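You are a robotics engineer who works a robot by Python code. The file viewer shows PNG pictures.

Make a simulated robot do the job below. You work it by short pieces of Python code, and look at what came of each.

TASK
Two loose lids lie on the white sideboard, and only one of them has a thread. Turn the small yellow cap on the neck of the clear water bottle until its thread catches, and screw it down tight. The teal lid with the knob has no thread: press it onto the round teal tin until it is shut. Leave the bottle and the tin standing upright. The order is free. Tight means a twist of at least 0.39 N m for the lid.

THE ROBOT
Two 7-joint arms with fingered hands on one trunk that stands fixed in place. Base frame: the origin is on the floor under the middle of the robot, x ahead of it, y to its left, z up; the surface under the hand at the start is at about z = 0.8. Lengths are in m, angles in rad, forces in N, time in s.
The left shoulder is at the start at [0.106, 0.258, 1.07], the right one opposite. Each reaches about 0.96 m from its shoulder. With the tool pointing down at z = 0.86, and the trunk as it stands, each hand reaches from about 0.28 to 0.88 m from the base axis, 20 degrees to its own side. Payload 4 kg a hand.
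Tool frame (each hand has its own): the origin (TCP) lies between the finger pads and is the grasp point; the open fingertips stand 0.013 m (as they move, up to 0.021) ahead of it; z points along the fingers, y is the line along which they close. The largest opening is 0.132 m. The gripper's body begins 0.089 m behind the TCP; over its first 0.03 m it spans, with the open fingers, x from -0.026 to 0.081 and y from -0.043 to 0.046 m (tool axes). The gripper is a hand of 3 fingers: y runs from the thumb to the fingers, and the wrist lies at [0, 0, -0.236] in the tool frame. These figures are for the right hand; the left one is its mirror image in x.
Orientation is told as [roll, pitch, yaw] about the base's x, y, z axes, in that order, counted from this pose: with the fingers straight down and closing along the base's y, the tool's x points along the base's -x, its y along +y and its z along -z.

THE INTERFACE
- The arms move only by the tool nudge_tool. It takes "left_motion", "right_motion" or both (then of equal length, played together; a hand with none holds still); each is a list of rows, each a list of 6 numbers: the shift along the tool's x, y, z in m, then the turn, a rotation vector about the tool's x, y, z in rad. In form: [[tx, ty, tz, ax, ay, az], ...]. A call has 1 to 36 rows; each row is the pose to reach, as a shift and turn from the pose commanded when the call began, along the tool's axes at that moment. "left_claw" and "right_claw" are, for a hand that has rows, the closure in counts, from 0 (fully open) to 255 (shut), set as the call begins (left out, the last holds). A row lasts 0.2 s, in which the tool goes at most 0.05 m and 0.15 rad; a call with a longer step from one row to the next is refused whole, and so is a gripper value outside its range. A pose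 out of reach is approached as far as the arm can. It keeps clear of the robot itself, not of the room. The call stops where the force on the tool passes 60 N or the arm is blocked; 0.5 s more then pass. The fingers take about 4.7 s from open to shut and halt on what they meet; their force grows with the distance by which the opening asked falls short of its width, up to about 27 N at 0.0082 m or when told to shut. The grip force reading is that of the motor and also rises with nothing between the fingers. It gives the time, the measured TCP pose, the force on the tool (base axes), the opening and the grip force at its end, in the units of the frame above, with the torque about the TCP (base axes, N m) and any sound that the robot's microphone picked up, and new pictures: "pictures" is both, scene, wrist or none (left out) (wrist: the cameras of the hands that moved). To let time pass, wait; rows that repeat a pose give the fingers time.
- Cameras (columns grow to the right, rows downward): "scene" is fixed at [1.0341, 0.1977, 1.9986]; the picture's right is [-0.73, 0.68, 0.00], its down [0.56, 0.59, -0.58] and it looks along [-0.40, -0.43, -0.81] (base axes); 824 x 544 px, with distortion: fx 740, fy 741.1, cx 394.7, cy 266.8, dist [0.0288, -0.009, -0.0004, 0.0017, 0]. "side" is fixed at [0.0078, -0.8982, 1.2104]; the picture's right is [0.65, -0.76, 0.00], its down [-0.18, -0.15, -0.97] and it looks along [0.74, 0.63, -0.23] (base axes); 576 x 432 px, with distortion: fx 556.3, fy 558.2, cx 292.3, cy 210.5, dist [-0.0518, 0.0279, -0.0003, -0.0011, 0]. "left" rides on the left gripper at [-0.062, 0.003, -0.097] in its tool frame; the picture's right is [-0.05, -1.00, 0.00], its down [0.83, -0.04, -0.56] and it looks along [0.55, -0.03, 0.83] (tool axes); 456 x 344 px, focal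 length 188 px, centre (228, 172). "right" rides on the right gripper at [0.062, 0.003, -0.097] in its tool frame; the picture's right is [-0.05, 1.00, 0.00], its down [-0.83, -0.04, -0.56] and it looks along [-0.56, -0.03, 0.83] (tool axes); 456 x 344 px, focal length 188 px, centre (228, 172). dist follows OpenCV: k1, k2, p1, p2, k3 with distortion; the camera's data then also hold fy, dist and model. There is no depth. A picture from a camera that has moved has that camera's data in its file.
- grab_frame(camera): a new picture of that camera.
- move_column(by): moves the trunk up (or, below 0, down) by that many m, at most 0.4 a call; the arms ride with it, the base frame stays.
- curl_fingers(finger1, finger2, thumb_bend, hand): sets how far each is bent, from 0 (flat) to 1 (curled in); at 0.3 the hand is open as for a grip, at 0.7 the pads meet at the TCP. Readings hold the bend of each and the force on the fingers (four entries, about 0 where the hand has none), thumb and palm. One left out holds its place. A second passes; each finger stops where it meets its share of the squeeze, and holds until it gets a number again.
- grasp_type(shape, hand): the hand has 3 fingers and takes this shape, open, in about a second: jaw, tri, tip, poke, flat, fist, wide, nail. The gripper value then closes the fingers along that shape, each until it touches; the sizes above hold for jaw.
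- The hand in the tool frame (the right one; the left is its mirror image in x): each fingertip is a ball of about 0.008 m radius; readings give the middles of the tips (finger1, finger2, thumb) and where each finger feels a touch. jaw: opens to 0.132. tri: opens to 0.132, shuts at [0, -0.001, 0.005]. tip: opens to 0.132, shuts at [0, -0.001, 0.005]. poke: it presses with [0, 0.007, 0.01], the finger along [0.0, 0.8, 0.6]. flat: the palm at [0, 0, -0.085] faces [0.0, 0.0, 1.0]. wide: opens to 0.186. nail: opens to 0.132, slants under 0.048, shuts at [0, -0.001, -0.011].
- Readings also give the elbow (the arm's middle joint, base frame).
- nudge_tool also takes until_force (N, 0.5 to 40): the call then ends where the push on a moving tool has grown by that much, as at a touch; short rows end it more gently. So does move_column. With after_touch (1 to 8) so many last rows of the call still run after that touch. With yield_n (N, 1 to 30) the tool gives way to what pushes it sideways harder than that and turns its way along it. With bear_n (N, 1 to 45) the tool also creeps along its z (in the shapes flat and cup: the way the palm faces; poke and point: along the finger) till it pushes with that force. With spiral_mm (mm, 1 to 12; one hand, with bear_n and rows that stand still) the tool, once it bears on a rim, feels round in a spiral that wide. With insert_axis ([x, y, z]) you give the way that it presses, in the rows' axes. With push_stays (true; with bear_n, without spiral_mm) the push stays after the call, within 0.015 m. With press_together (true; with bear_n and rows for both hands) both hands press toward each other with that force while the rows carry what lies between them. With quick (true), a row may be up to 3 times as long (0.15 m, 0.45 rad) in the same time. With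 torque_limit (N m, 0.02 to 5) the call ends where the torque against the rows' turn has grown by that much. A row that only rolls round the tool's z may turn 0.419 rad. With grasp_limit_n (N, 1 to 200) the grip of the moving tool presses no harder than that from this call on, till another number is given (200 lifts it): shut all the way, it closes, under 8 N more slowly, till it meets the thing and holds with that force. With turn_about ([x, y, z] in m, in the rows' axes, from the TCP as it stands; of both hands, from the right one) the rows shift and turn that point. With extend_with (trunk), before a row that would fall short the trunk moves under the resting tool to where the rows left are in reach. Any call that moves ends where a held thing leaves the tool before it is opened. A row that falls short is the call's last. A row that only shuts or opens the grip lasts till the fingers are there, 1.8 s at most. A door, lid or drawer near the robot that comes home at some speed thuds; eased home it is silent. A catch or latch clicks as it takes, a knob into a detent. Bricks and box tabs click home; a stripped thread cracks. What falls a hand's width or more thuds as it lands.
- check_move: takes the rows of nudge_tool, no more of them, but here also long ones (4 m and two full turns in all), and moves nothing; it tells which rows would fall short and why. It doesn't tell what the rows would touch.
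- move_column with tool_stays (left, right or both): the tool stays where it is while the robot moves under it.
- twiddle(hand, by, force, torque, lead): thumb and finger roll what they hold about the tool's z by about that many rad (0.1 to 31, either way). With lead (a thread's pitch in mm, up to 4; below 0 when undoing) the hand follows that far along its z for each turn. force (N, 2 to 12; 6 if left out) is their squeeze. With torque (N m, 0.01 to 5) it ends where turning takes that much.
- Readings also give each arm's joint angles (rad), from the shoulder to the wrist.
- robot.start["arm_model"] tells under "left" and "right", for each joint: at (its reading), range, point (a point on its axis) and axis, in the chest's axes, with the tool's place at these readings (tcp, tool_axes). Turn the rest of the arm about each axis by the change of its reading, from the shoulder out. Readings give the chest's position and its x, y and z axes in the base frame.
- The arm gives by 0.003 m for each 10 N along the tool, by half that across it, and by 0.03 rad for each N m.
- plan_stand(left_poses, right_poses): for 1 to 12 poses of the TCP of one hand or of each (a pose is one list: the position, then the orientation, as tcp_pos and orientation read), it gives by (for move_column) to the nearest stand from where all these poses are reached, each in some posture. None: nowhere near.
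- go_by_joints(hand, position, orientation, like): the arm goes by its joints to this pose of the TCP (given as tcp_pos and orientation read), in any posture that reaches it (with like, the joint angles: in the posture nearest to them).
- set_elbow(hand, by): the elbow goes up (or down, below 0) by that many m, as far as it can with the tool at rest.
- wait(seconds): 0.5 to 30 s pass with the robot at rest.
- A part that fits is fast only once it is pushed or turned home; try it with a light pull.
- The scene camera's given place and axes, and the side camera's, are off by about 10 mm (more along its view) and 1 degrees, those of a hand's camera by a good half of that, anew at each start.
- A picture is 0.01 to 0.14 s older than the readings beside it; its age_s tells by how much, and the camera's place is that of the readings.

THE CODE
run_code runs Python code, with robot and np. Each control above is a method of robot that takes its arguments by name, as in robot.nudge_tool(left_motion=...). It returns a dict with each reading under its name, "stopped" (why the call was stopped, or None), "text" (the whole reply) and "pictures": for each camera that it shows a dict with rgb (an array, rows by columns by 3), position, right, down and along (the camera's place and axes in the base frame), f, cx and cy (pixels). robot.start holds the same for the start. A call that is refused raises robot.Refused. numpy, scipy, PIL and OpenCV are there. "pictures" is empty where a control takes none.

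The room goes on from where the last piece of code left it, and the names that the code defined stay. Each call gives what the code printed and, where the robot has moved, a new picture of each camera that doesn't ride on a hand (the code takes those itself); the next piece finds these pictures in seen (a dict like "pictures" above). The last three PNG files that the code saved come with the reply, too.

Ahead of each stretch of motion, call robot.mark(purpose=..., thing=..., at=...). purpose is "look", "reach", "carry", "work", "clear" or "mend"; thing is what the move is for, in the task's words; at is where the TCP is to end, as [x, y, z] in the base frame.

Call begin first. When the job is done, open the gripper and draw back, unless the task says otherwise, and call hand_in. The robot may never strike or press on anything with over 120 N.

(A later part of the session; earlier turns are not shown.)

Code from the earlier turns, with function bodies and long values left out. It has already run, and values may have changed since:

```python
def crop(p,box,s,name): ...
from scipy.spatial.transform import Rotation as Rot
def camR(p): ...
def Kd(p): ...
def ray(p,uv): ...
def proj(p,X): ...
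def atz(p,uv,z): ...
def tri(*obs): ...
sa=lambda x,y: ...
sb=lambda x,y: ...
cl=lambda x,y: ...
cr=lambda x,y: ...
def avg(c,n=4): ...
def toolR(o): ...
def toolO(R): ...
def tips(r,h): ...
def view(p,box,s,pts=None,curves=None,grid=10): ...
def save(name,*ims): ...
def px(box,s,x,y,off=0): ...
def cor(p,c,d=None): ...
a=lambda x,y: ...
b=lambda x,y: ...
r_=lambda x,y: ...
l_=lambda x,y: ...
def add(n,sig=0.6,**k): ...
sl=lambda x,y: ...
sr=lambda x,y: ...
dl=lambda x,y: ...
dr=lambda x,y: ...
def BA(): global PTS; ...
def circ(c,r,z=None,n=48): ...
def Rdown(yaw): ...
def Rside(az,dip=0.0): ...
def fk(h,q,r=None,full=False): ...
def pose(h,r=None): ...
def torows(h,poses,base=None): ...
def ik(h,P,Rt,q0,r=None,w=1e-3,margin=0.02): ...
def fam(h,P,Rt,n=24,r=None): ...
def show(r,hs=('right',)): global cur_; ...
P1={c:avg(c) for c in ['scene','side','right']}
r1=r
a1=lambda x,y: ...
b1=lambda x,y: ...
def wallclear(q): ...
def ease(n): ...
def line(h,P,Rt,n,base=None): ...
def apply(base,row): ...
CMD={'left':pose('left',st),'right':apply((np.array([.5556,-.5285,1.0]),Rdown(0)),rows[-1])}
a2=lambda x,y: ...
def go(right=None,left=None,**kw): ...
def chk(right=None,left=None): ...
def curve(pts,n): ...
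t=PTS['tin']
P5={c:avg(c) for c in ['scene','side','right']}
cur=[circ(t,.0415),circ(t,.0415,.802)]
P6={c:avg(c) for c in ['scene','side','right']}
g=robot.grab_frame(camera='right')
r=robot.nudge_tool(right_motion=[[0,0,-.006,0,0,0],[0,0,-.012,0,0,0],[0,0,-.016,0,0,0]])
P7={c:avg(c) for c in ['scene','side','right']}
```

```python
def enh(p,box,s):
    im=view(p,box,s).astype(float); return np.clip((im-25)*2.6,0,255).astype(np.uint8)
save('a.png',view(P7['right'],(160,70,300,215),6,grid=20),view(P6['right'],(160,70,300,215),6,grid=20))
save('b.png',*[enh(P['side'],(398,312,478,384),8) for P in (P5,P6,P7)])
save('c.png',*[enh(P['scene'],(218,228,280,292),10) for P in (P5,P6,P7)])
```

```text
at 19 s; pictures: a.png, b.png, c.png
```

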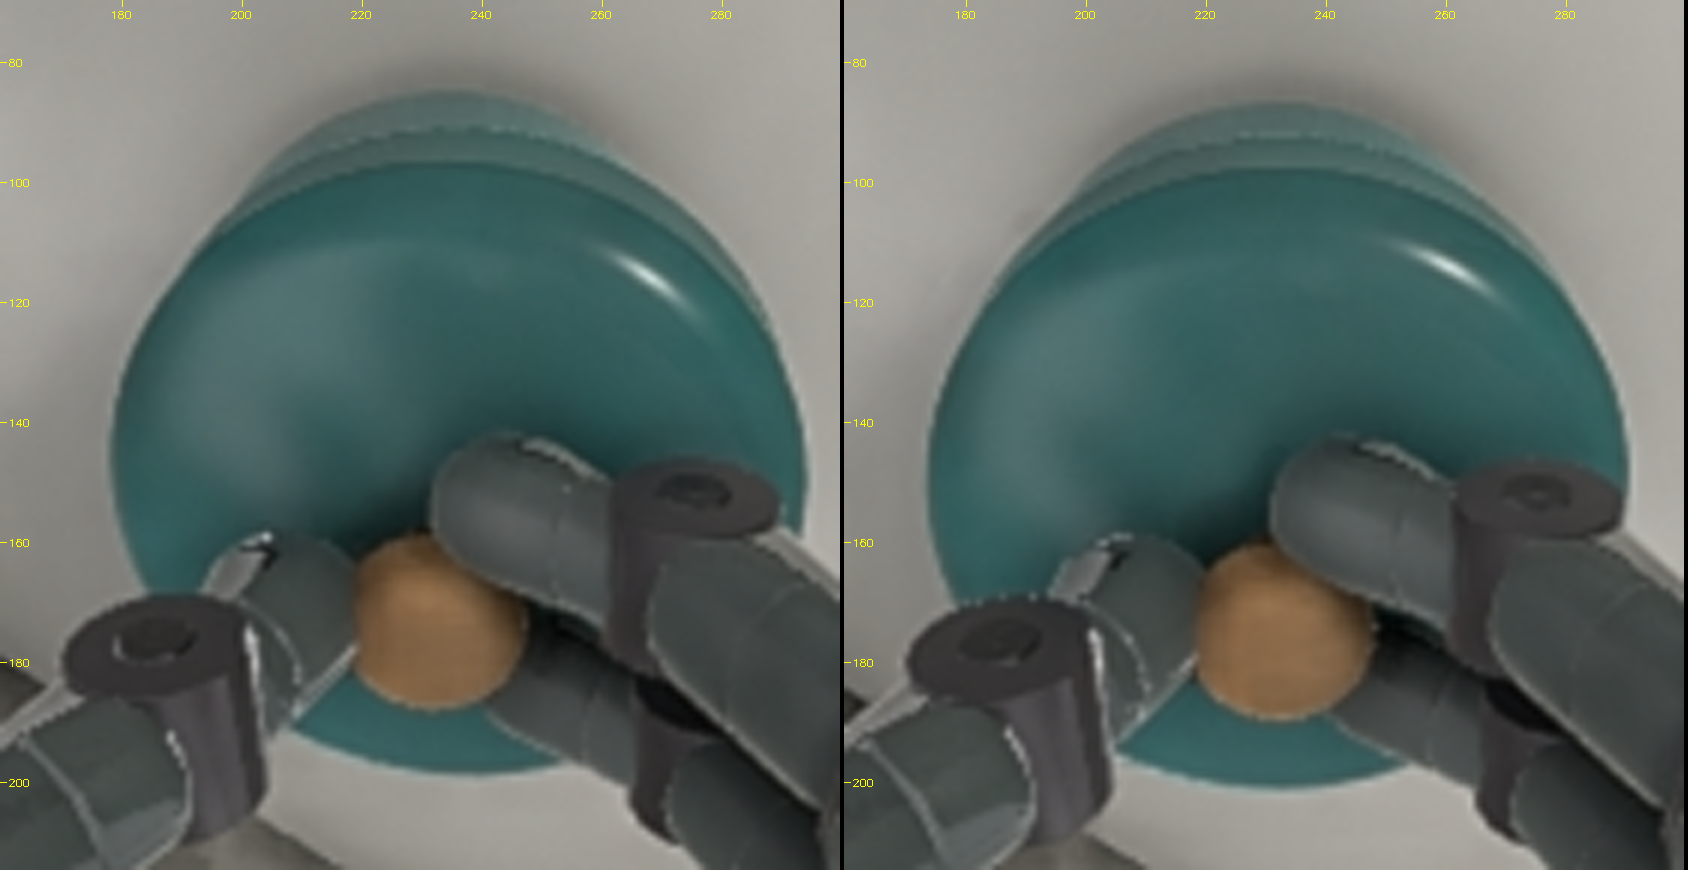

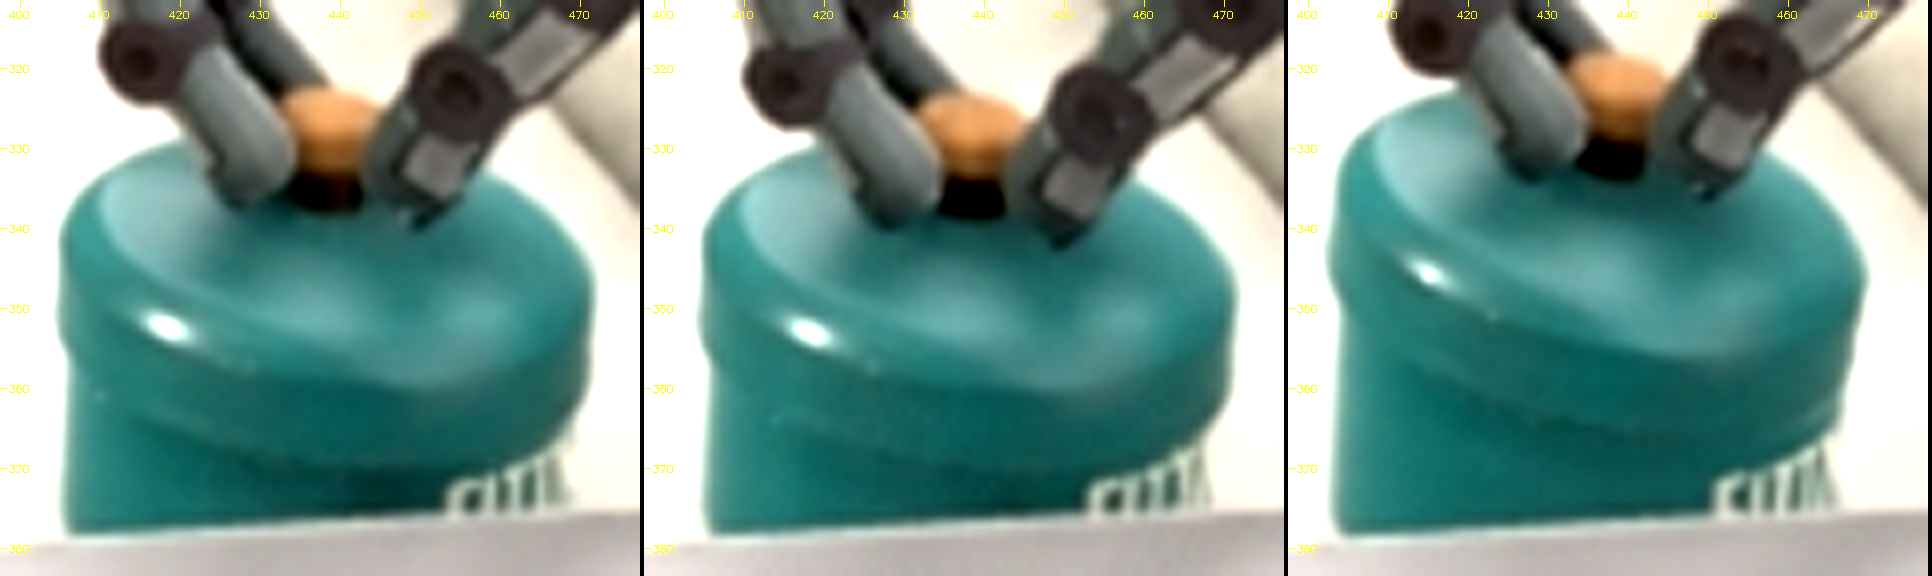

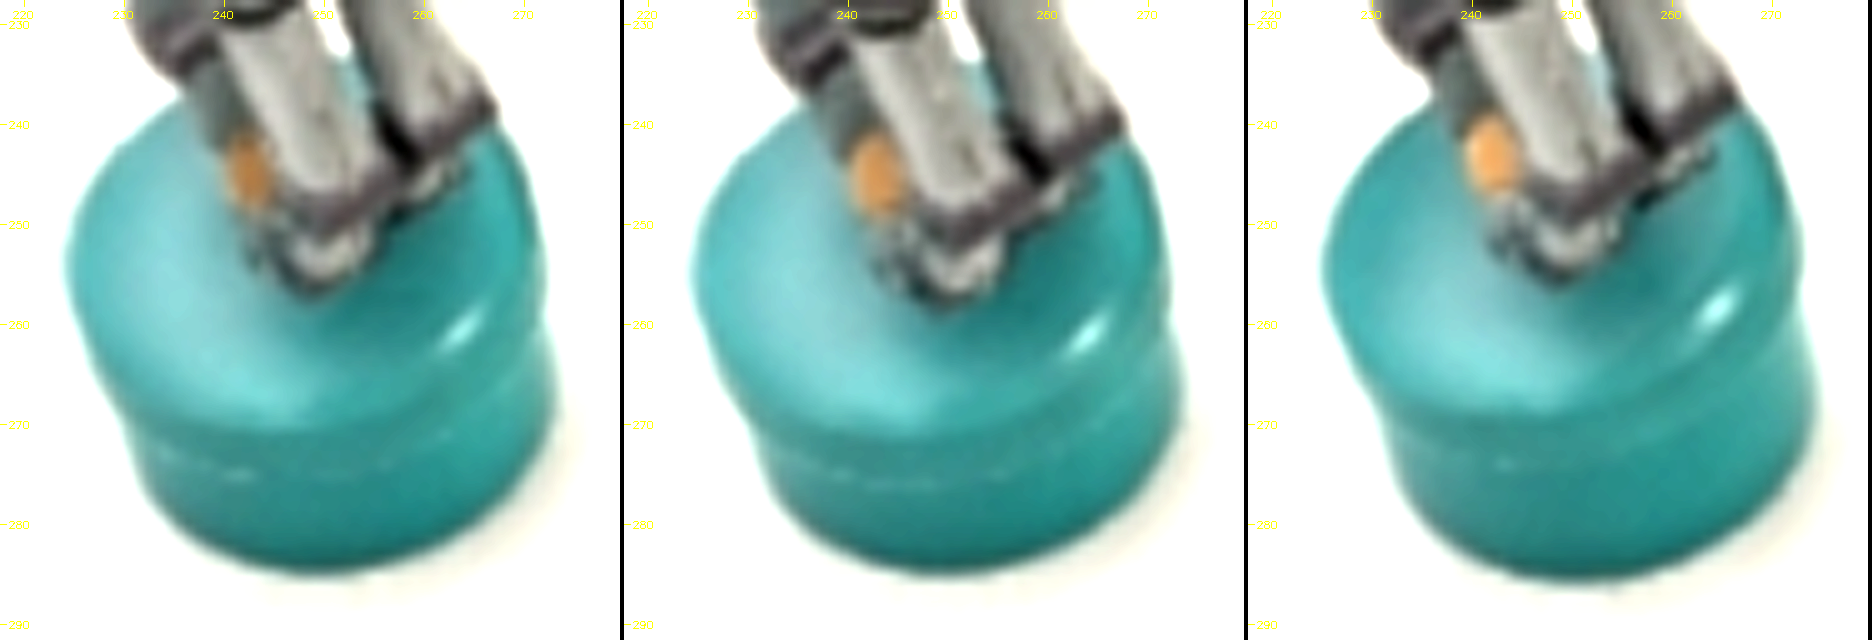

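```python
CMD['right']=(np.array([.6612,-.5984,.8850]),Rdown(0))
Rl=toolR([-.088,0,0])
robot.mark(purpose='mend',thing='teal lid: lift it clear and level it',at=[.6612,-.5958,.897])
r=go(right=line('right',[.6612,-.5958,.897],Rl,4,CMD['right']))
P8={c:avg(c) for c in ['scene','side','right']}; r8=r
t2=t+[0,.003,0]; cur=[circ(t2,.0415),circ(t2,.0415,.802),circ(t2,.044,.857)]
save('a.png',view(cor(P8['right'],'right'),(160,70,300,215),6,None,cur,grid=20),view(P7['right'],(160,70,300,215),6,grid=20))
save('b.png',view(cor(P8['side'],'side'),(385,275,495,390),8,None,cur),view(cor(P8['scene'],'scene'),(210,205,295,295),10,None,cur))
```

```text
t 20.5 stopped None
  right tcp_pos [0.6617, -0.5961, 0.8957]
  right orientation [-0.087, 0.002, -0.001]
  right ft_force [0.5, -0.2, -0.1]
  right moment [0.0, 0.0, 0.0]
  right gripper_width 0.0127
  right grip_force 19.4
  right bend [0.69, 0.66, 0.66]
  right finger forces [9.5, 12.0, 0.0, 0.0, 16.3, 0.0]
  right fingertips [[0.012, 0.0098, 0.0036], [-0.0121, 0.0137, 0.0049], [0.0001, -0.0145, 0.0032]]
  right joint angles [2.053, 1.107, -1.663, 0.951, -1.635, 1.665, 1.405]
  right elbow [0.2824, -0.5487, 1.1024]
  * right_touch [[0.0073, 0.0071, 0.0035], [-0.0096, 0.0107, 0.0044], [0.0003, -0.0083, 0.0049]]
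  * right joints allow a turn about the tool's z of [1.571, -4.363]
  chest [0.0736, -0.0027, 1.08]
at 21 s; pictures: scene, side, a.png, b.png
```

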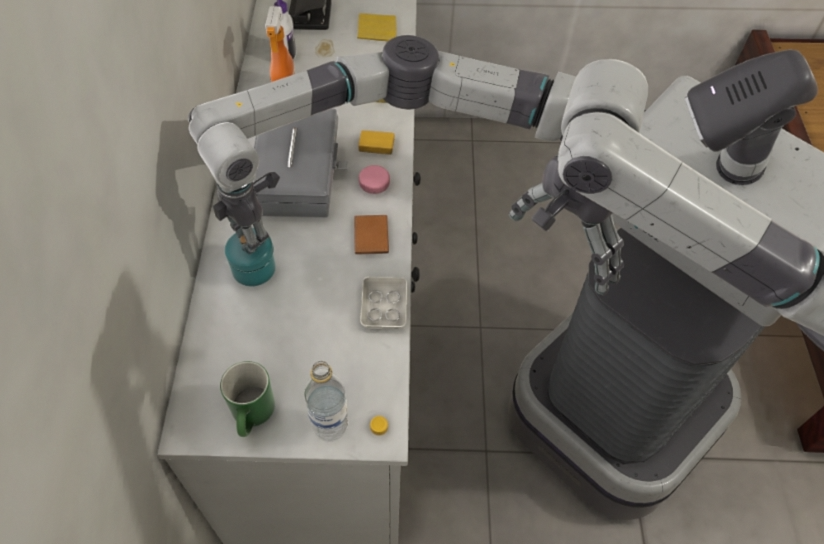

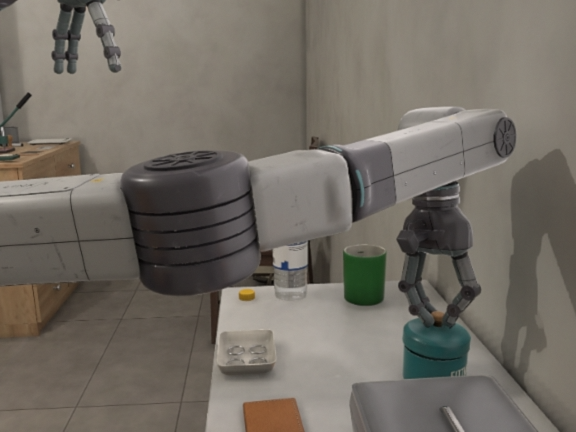

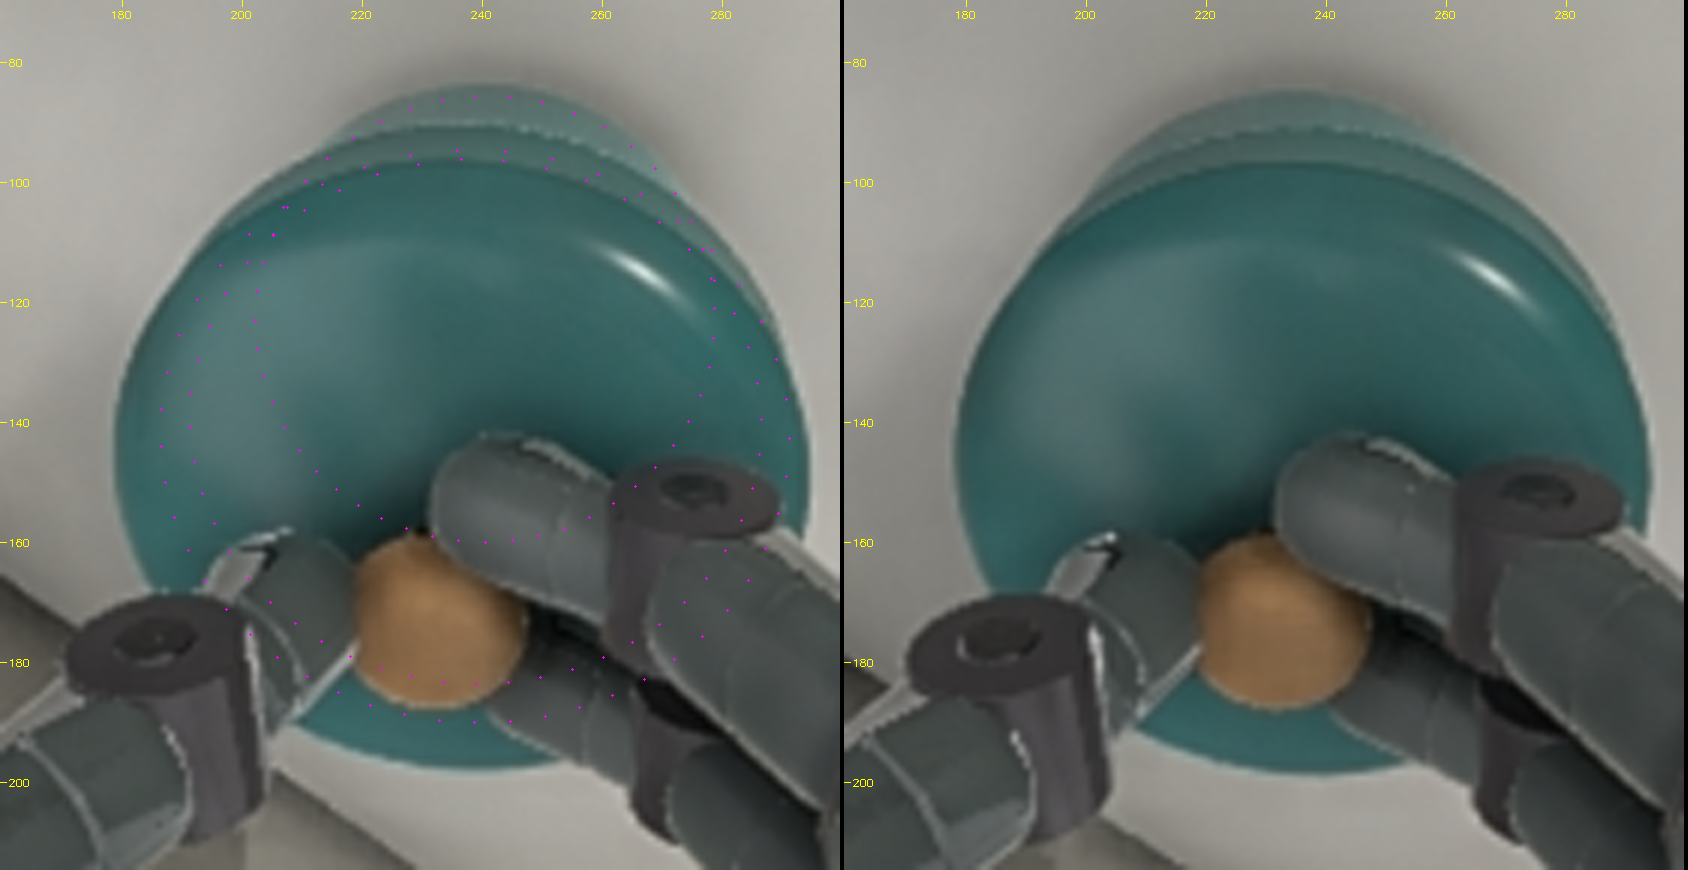

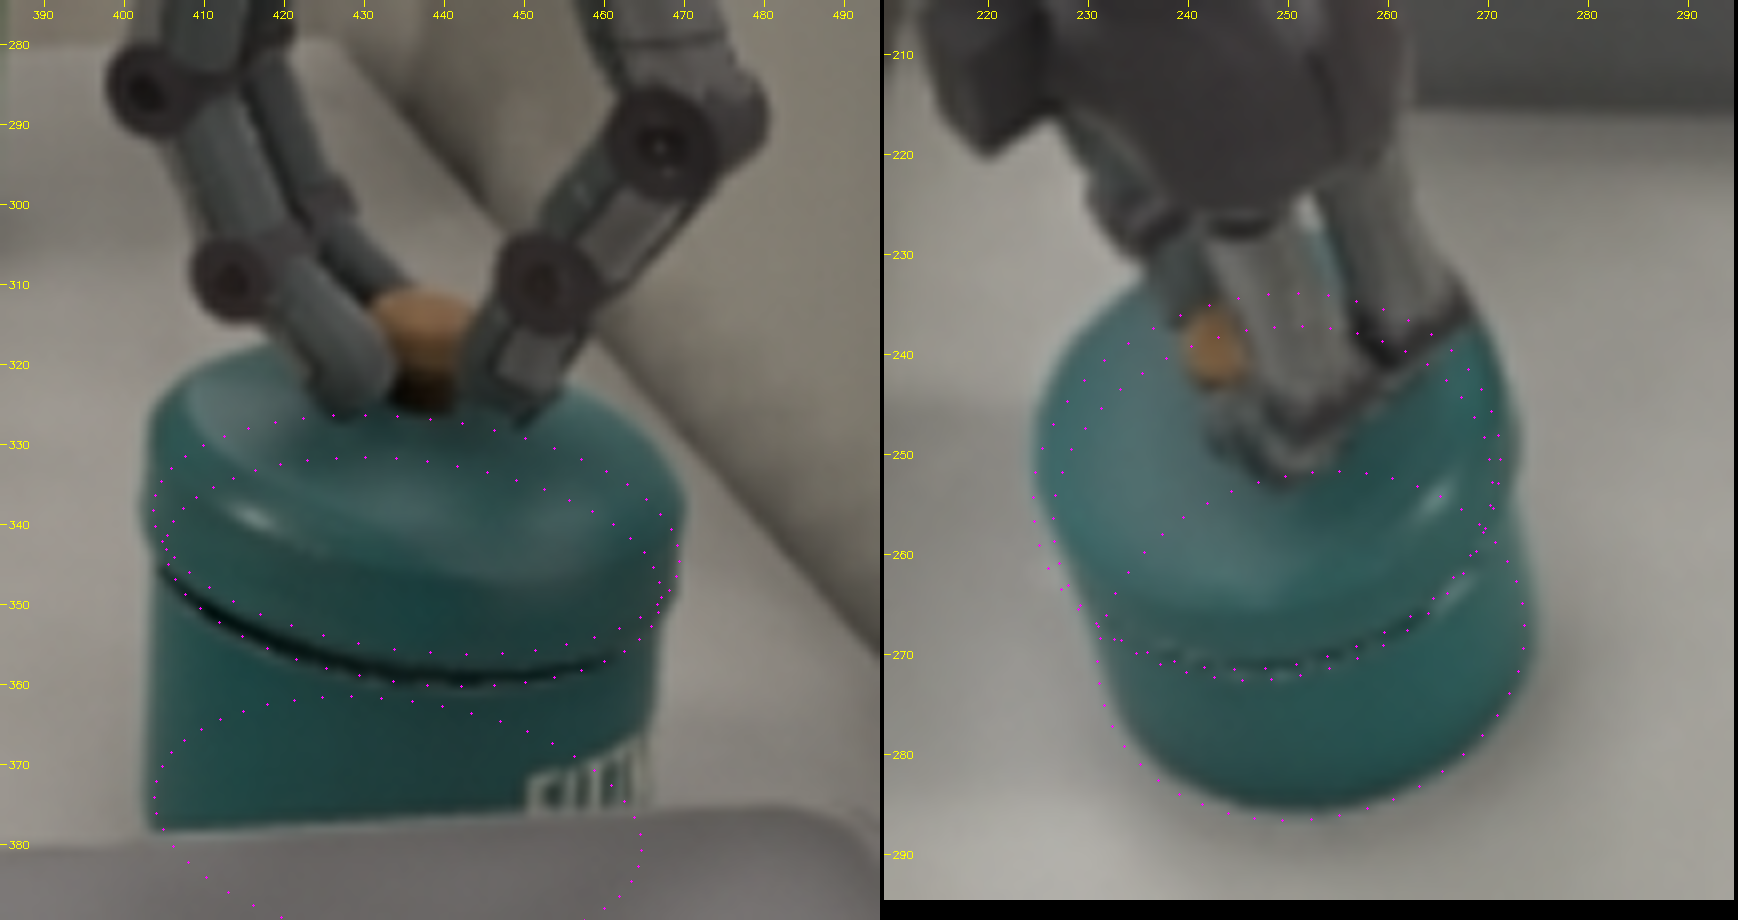

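```python
robot.mark(purpose='mend',thing='teal lid: seat it on the tin again',at=[.6612,-.5958,.877])
Rl=toolR([-.095,0,0])
r=go(right=[([.6612,-.5958,z],Rl) for z in [.893,.889,.885,.881,.878,.876]],until_force=4)
P9={c:avg(c) for c in ['scene','side','right']}; r9=r
save('b.png',*[enh(P['side'],(398,312,478,384),8) for P in (P5,P6,P9)])
save('c.png',*[enh(P['scene'],(218,228,280,292),10) for P in (P5,P6,P9)])
```

```text
t 22.5 stopped stopped in row 6 (right hand): the force on the tool changed by as much as was asked; the commanded pose now lies on the row's line, as far along as the tool got
  right tcp_pos [0.6607, -0.5956, 0.8775]
  right orientation [-0.092, -0.001, 0.001]
  right ft_force [0.4, -0.3, -1.7]
  right moment [-0.08, -0.04, 0.02]
  right gripper_width 0.0124
  right grip_force 21.6
  right bend [0.69, 0.66, 0.66]
  right finger forces [11.7, 14.5, 0.1, 0.2, 20.3, 0.0]
  right fingertips [[0.012, 0.0098, 0.0036], [-0.0121, 0.0137, 0.0049], [0.0001, -0.0145, 0.0032]]
  right joint angles [2.021, 1.115, -1.663, 0.97, -1.635, 1.628, 1.417]
  right elbow [0.2808, -0.5479, 1.0932]
  * right_touch [[0.0075, 0.007, 0.0032], [-0.0096, 0.0116, 0.0032], [-0.0002, -0.0086, 0.0052]]
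  * right joints allow a turn about the tool's z of [1.571, -4.363]
  * heard snap
  * stopped in row 6 (right hand) the force on the tool changed by as much as was asked; the commanded pose now lies on the row's line, as far along as the tool got
  chest [0.0738, -0.0027, 1.0799]
at 22 s; pictures: scene, side, b.png, c.png
```

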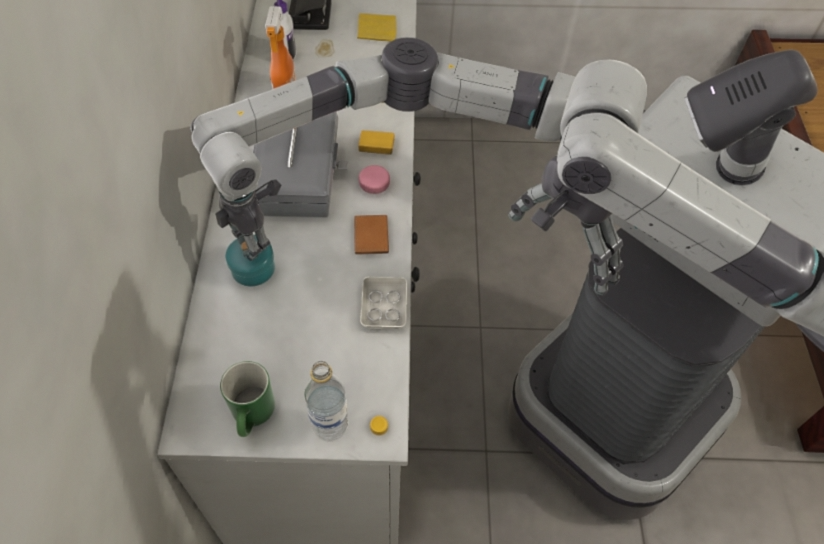

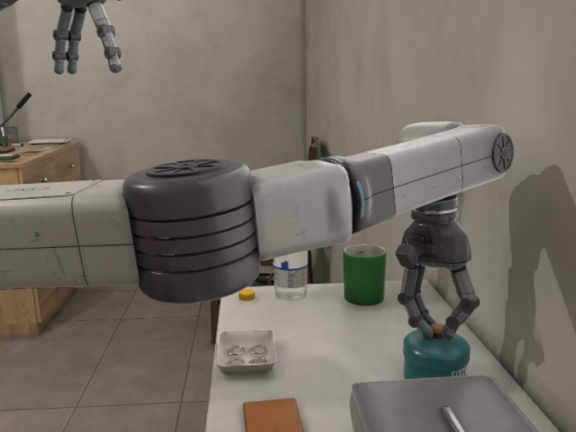

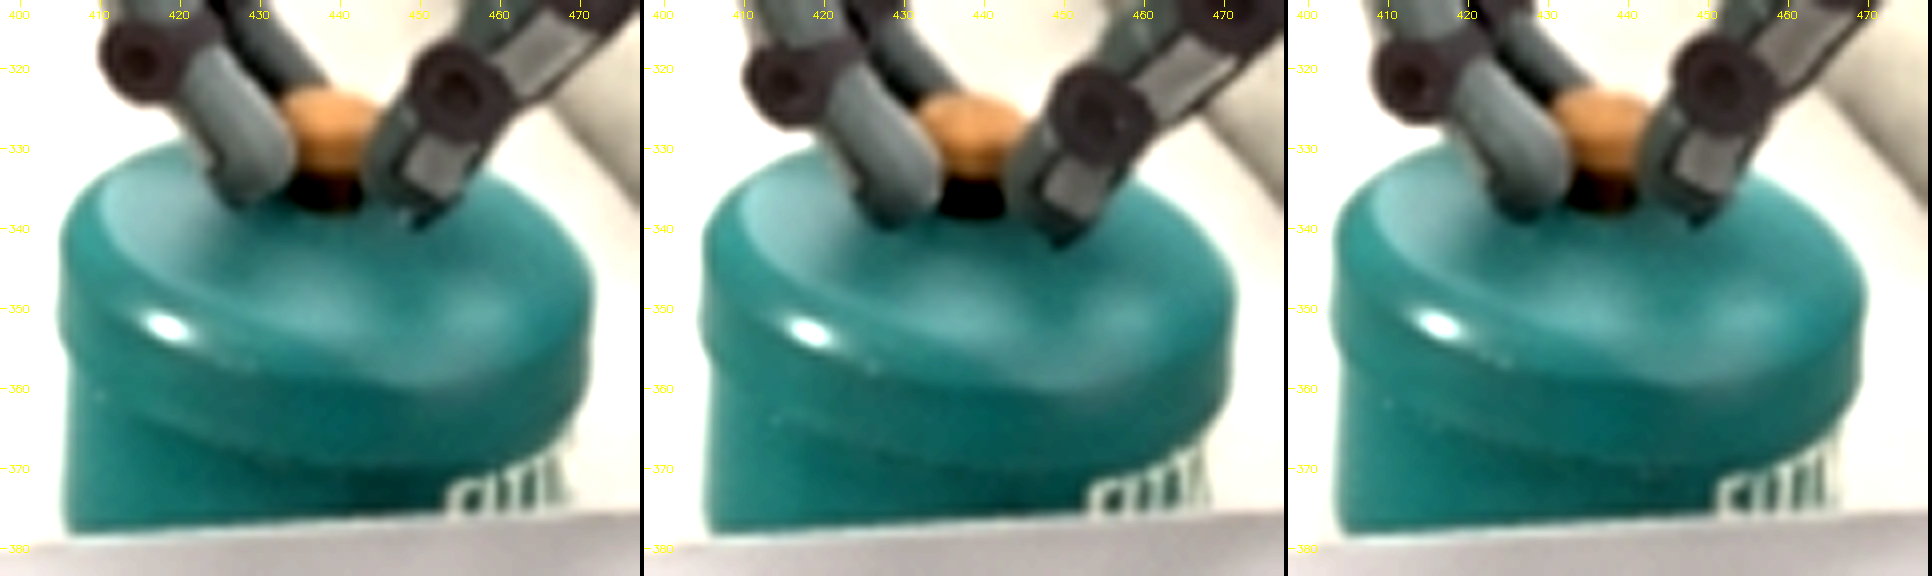

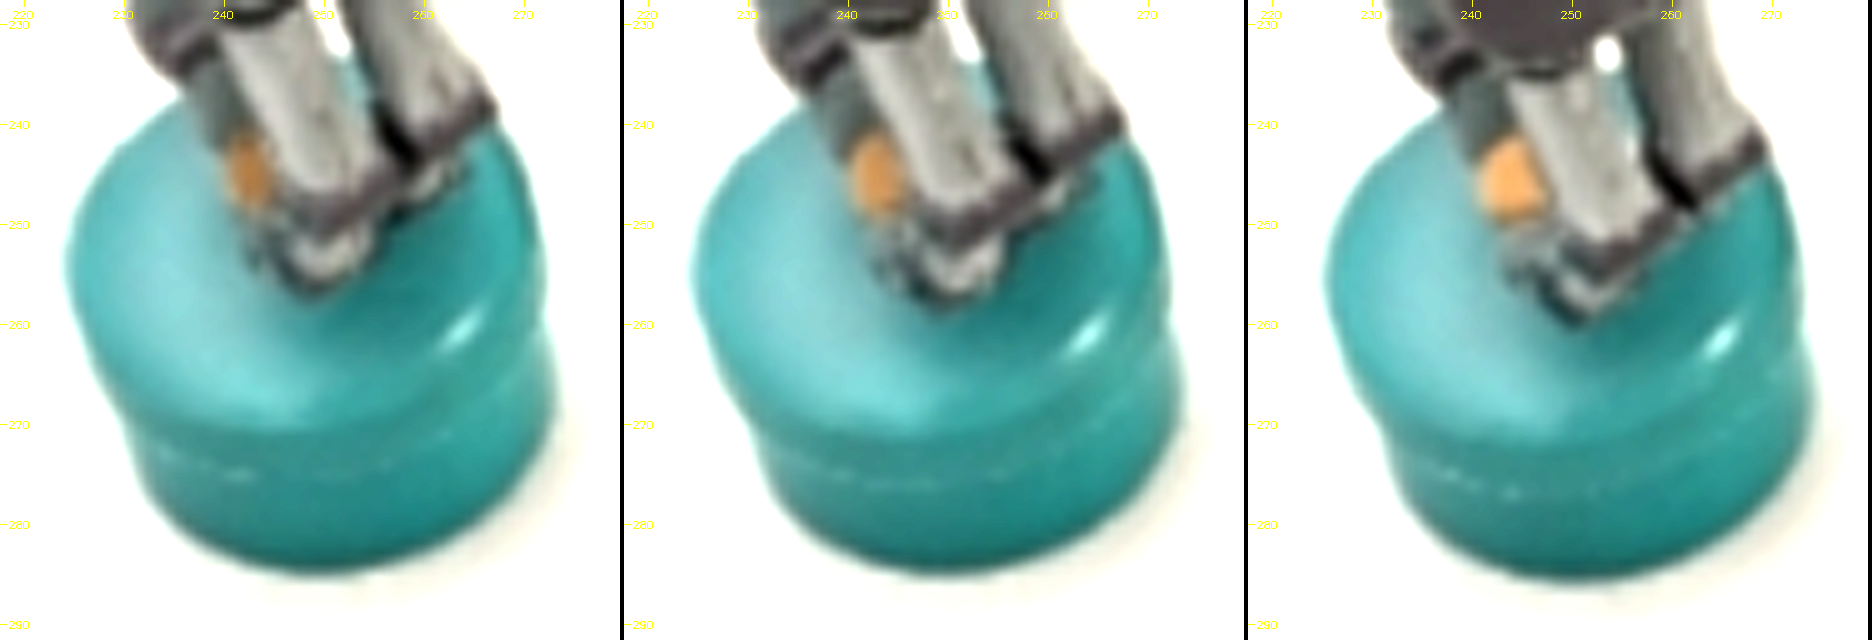

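```python
CMD['right']=(np.array([.6612,-.5958,.8778]),Rl)
robot.mark(purpose='clear',thing='teal lid with the knob',at=[.6605,-.592,.905])
poses=[([.6612,-.5958,.8760],Rl)]*4+line('right',[.6605,-.593,.905],toolR([-.05,0,0]),3,(np.array([.6612,-.5958,.876]),Rl))
r=go(right=poses,right_claw=172)
P10={c:avg(c) for c in ['scene','side','right']}; r10=r
save('a.png',view(P10['right'],(130,50,330,240),4,grid=20))
save('b.png',*[enh(P['side'],(398,312,478,384),8) for P in (P6,P9,P10)])
```

```text
t 24.3 stopped None
  right tcp_pos [0.6582, -0.5928, 0.9042]
  right orientation [-0.048, -0.001, 0.0]
  right ft_force [-0.1, -0.1, -0.5]
  right moment [-0.02, 0.0, 0.02]
  right gripper_width 0.0441
  right grip_force 0.0
  right bend [0.57, 0.56, 0.56]
  right finger forces [0.0, 0.1, 0.0, 0.1, 0.1, 0.1]
  right fingertips [[0.0125, 0.0304, 0.0058], [-0.0127, 0.0297, 0.0062], [-0.0006, -0.0303, 0.0044]]
  right joint angles [2.051, 1.112, -1.635, 0.944, -1.613, 1.684, 1.396]
  right elbow [0.2796, -0.5493, 1.1004]
  * right joints allow a turn about the tool's z of [1.571, -4.363]
  chest [0.0737, -0.0027, 1.08]
at 24 s; pictures: scene, side, a.png, b.png
```

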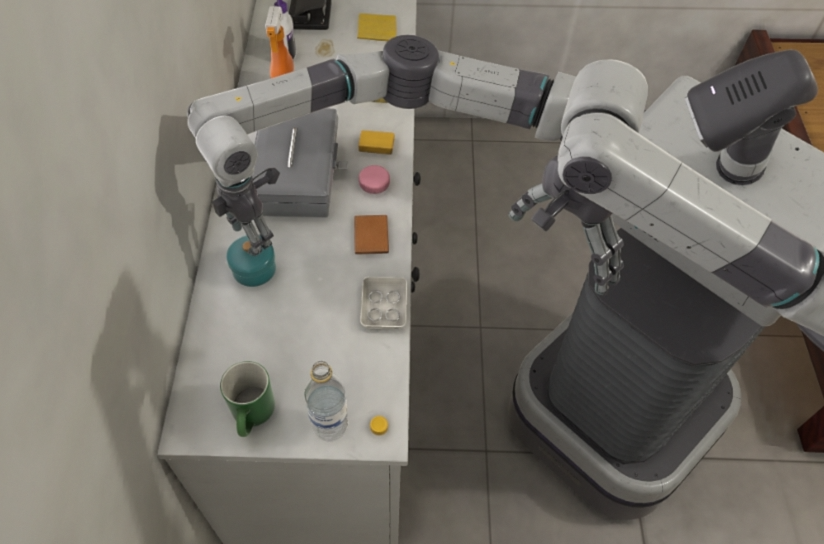

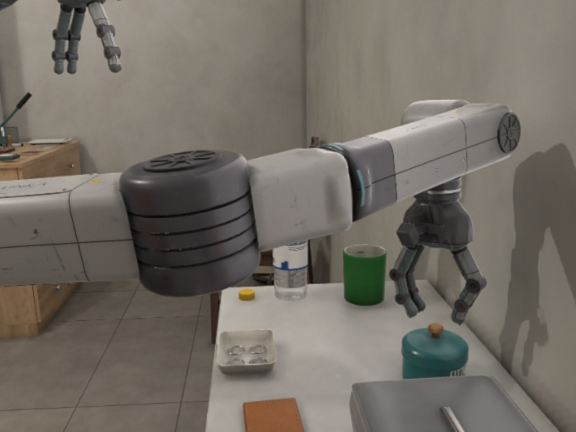

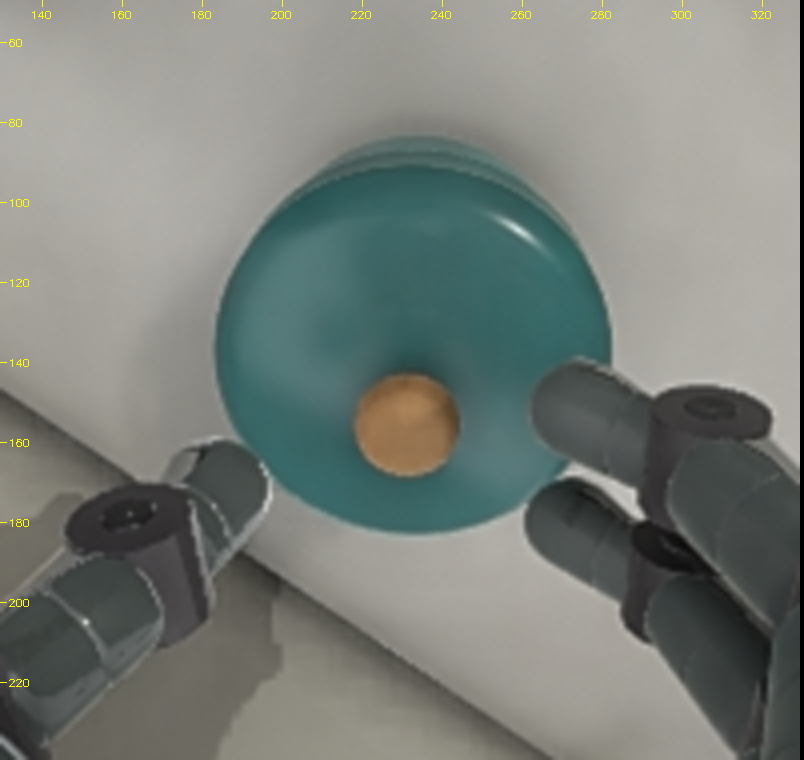

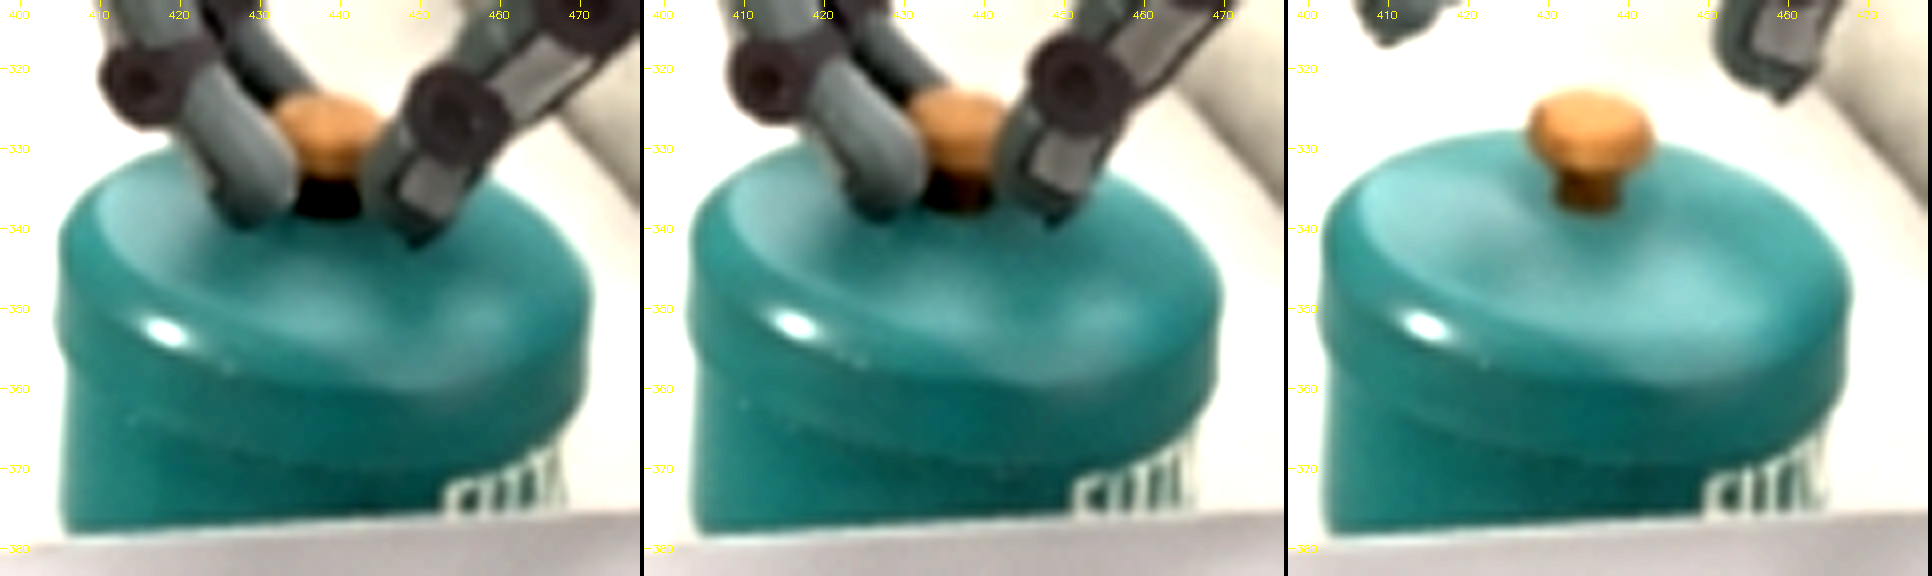

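```python
def wristframe(r,h='right'):
    q=np.array(r[h+'_joint angles']);P,Rt=fk(h,q,r);q2=q.copy();q2[5]+=.01
    ax=Rot.from_matrix(fk(h,q2,r)[1]@Rt.T).as_rotvec(); ax/=np.linalg.norm(ax)
    if h=='right': ax=-ax
    p,Rr=pose(h,r); return p-0.236*Rr[:,2],ax
def ring(c,ax,rad,n=40):
    u=np.cross(ax,[0,0,1]);u/=np.linalg.norm(u);v=np.cross(ax,u);a=np.linspace(0,2*np.pi,n,endpoint=False)
    return c+rad*(np.outer(np.cos(a),u)+np.outer(np.sin(a),v))
ims=[];ims2=[]
for P,rr in [(P1,r1),(P10,r10)]:
    w,ax=wristframe(rr); print(w,ax)
    cur=[ring(w+ax*o,ax,rad) for o,rad in [(0.09,.03),(0.04,.03),(-.033,.036)]]
    pc=cor(P['side'],'side'); u=proj(pc,w+ax*.03)[0].astype(int)
    ims.append(view(pc,(u[0]-85,max(0,u[1]-50),u[0]+80,u[1]+100),5,None,cur))
    pc=cor(P['scene'],'scene'); u=proj(pc,w+ax*.03)[0].astype(int)
    ims2.append(view(pc,(u[0]-50,max(0,u[1]-55),u[0]+60,u[1]+80),7,None,cur))
save('a.png',*ims); save('b.png',*ims2)
w,ax=wristframe(r10,'left'); print(w,ax)
save('c.png',view(cor(P10['scene'],'scene'),(520,40,720,260),5,None,[ring(w+ax*o,ax,rad) for o,rad in [(0.09,.03),(0.04,.03),(-.033,.036)]]))
```

```text
[ 0.55500941 -0.52629342  1.23619788] [ 0.06607616 -0.99780932  0.00324047]
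[ 0.65796427 -0.58147635  1.13992806] [-0.17524161 -0.98334165  0.04826568]
[ 0.48617294 -0.06677105  1.46609906] [0.88683517 0.46208428 0.0012223 ]
at 24 s; pictures: a.png, b.png, c.png
```

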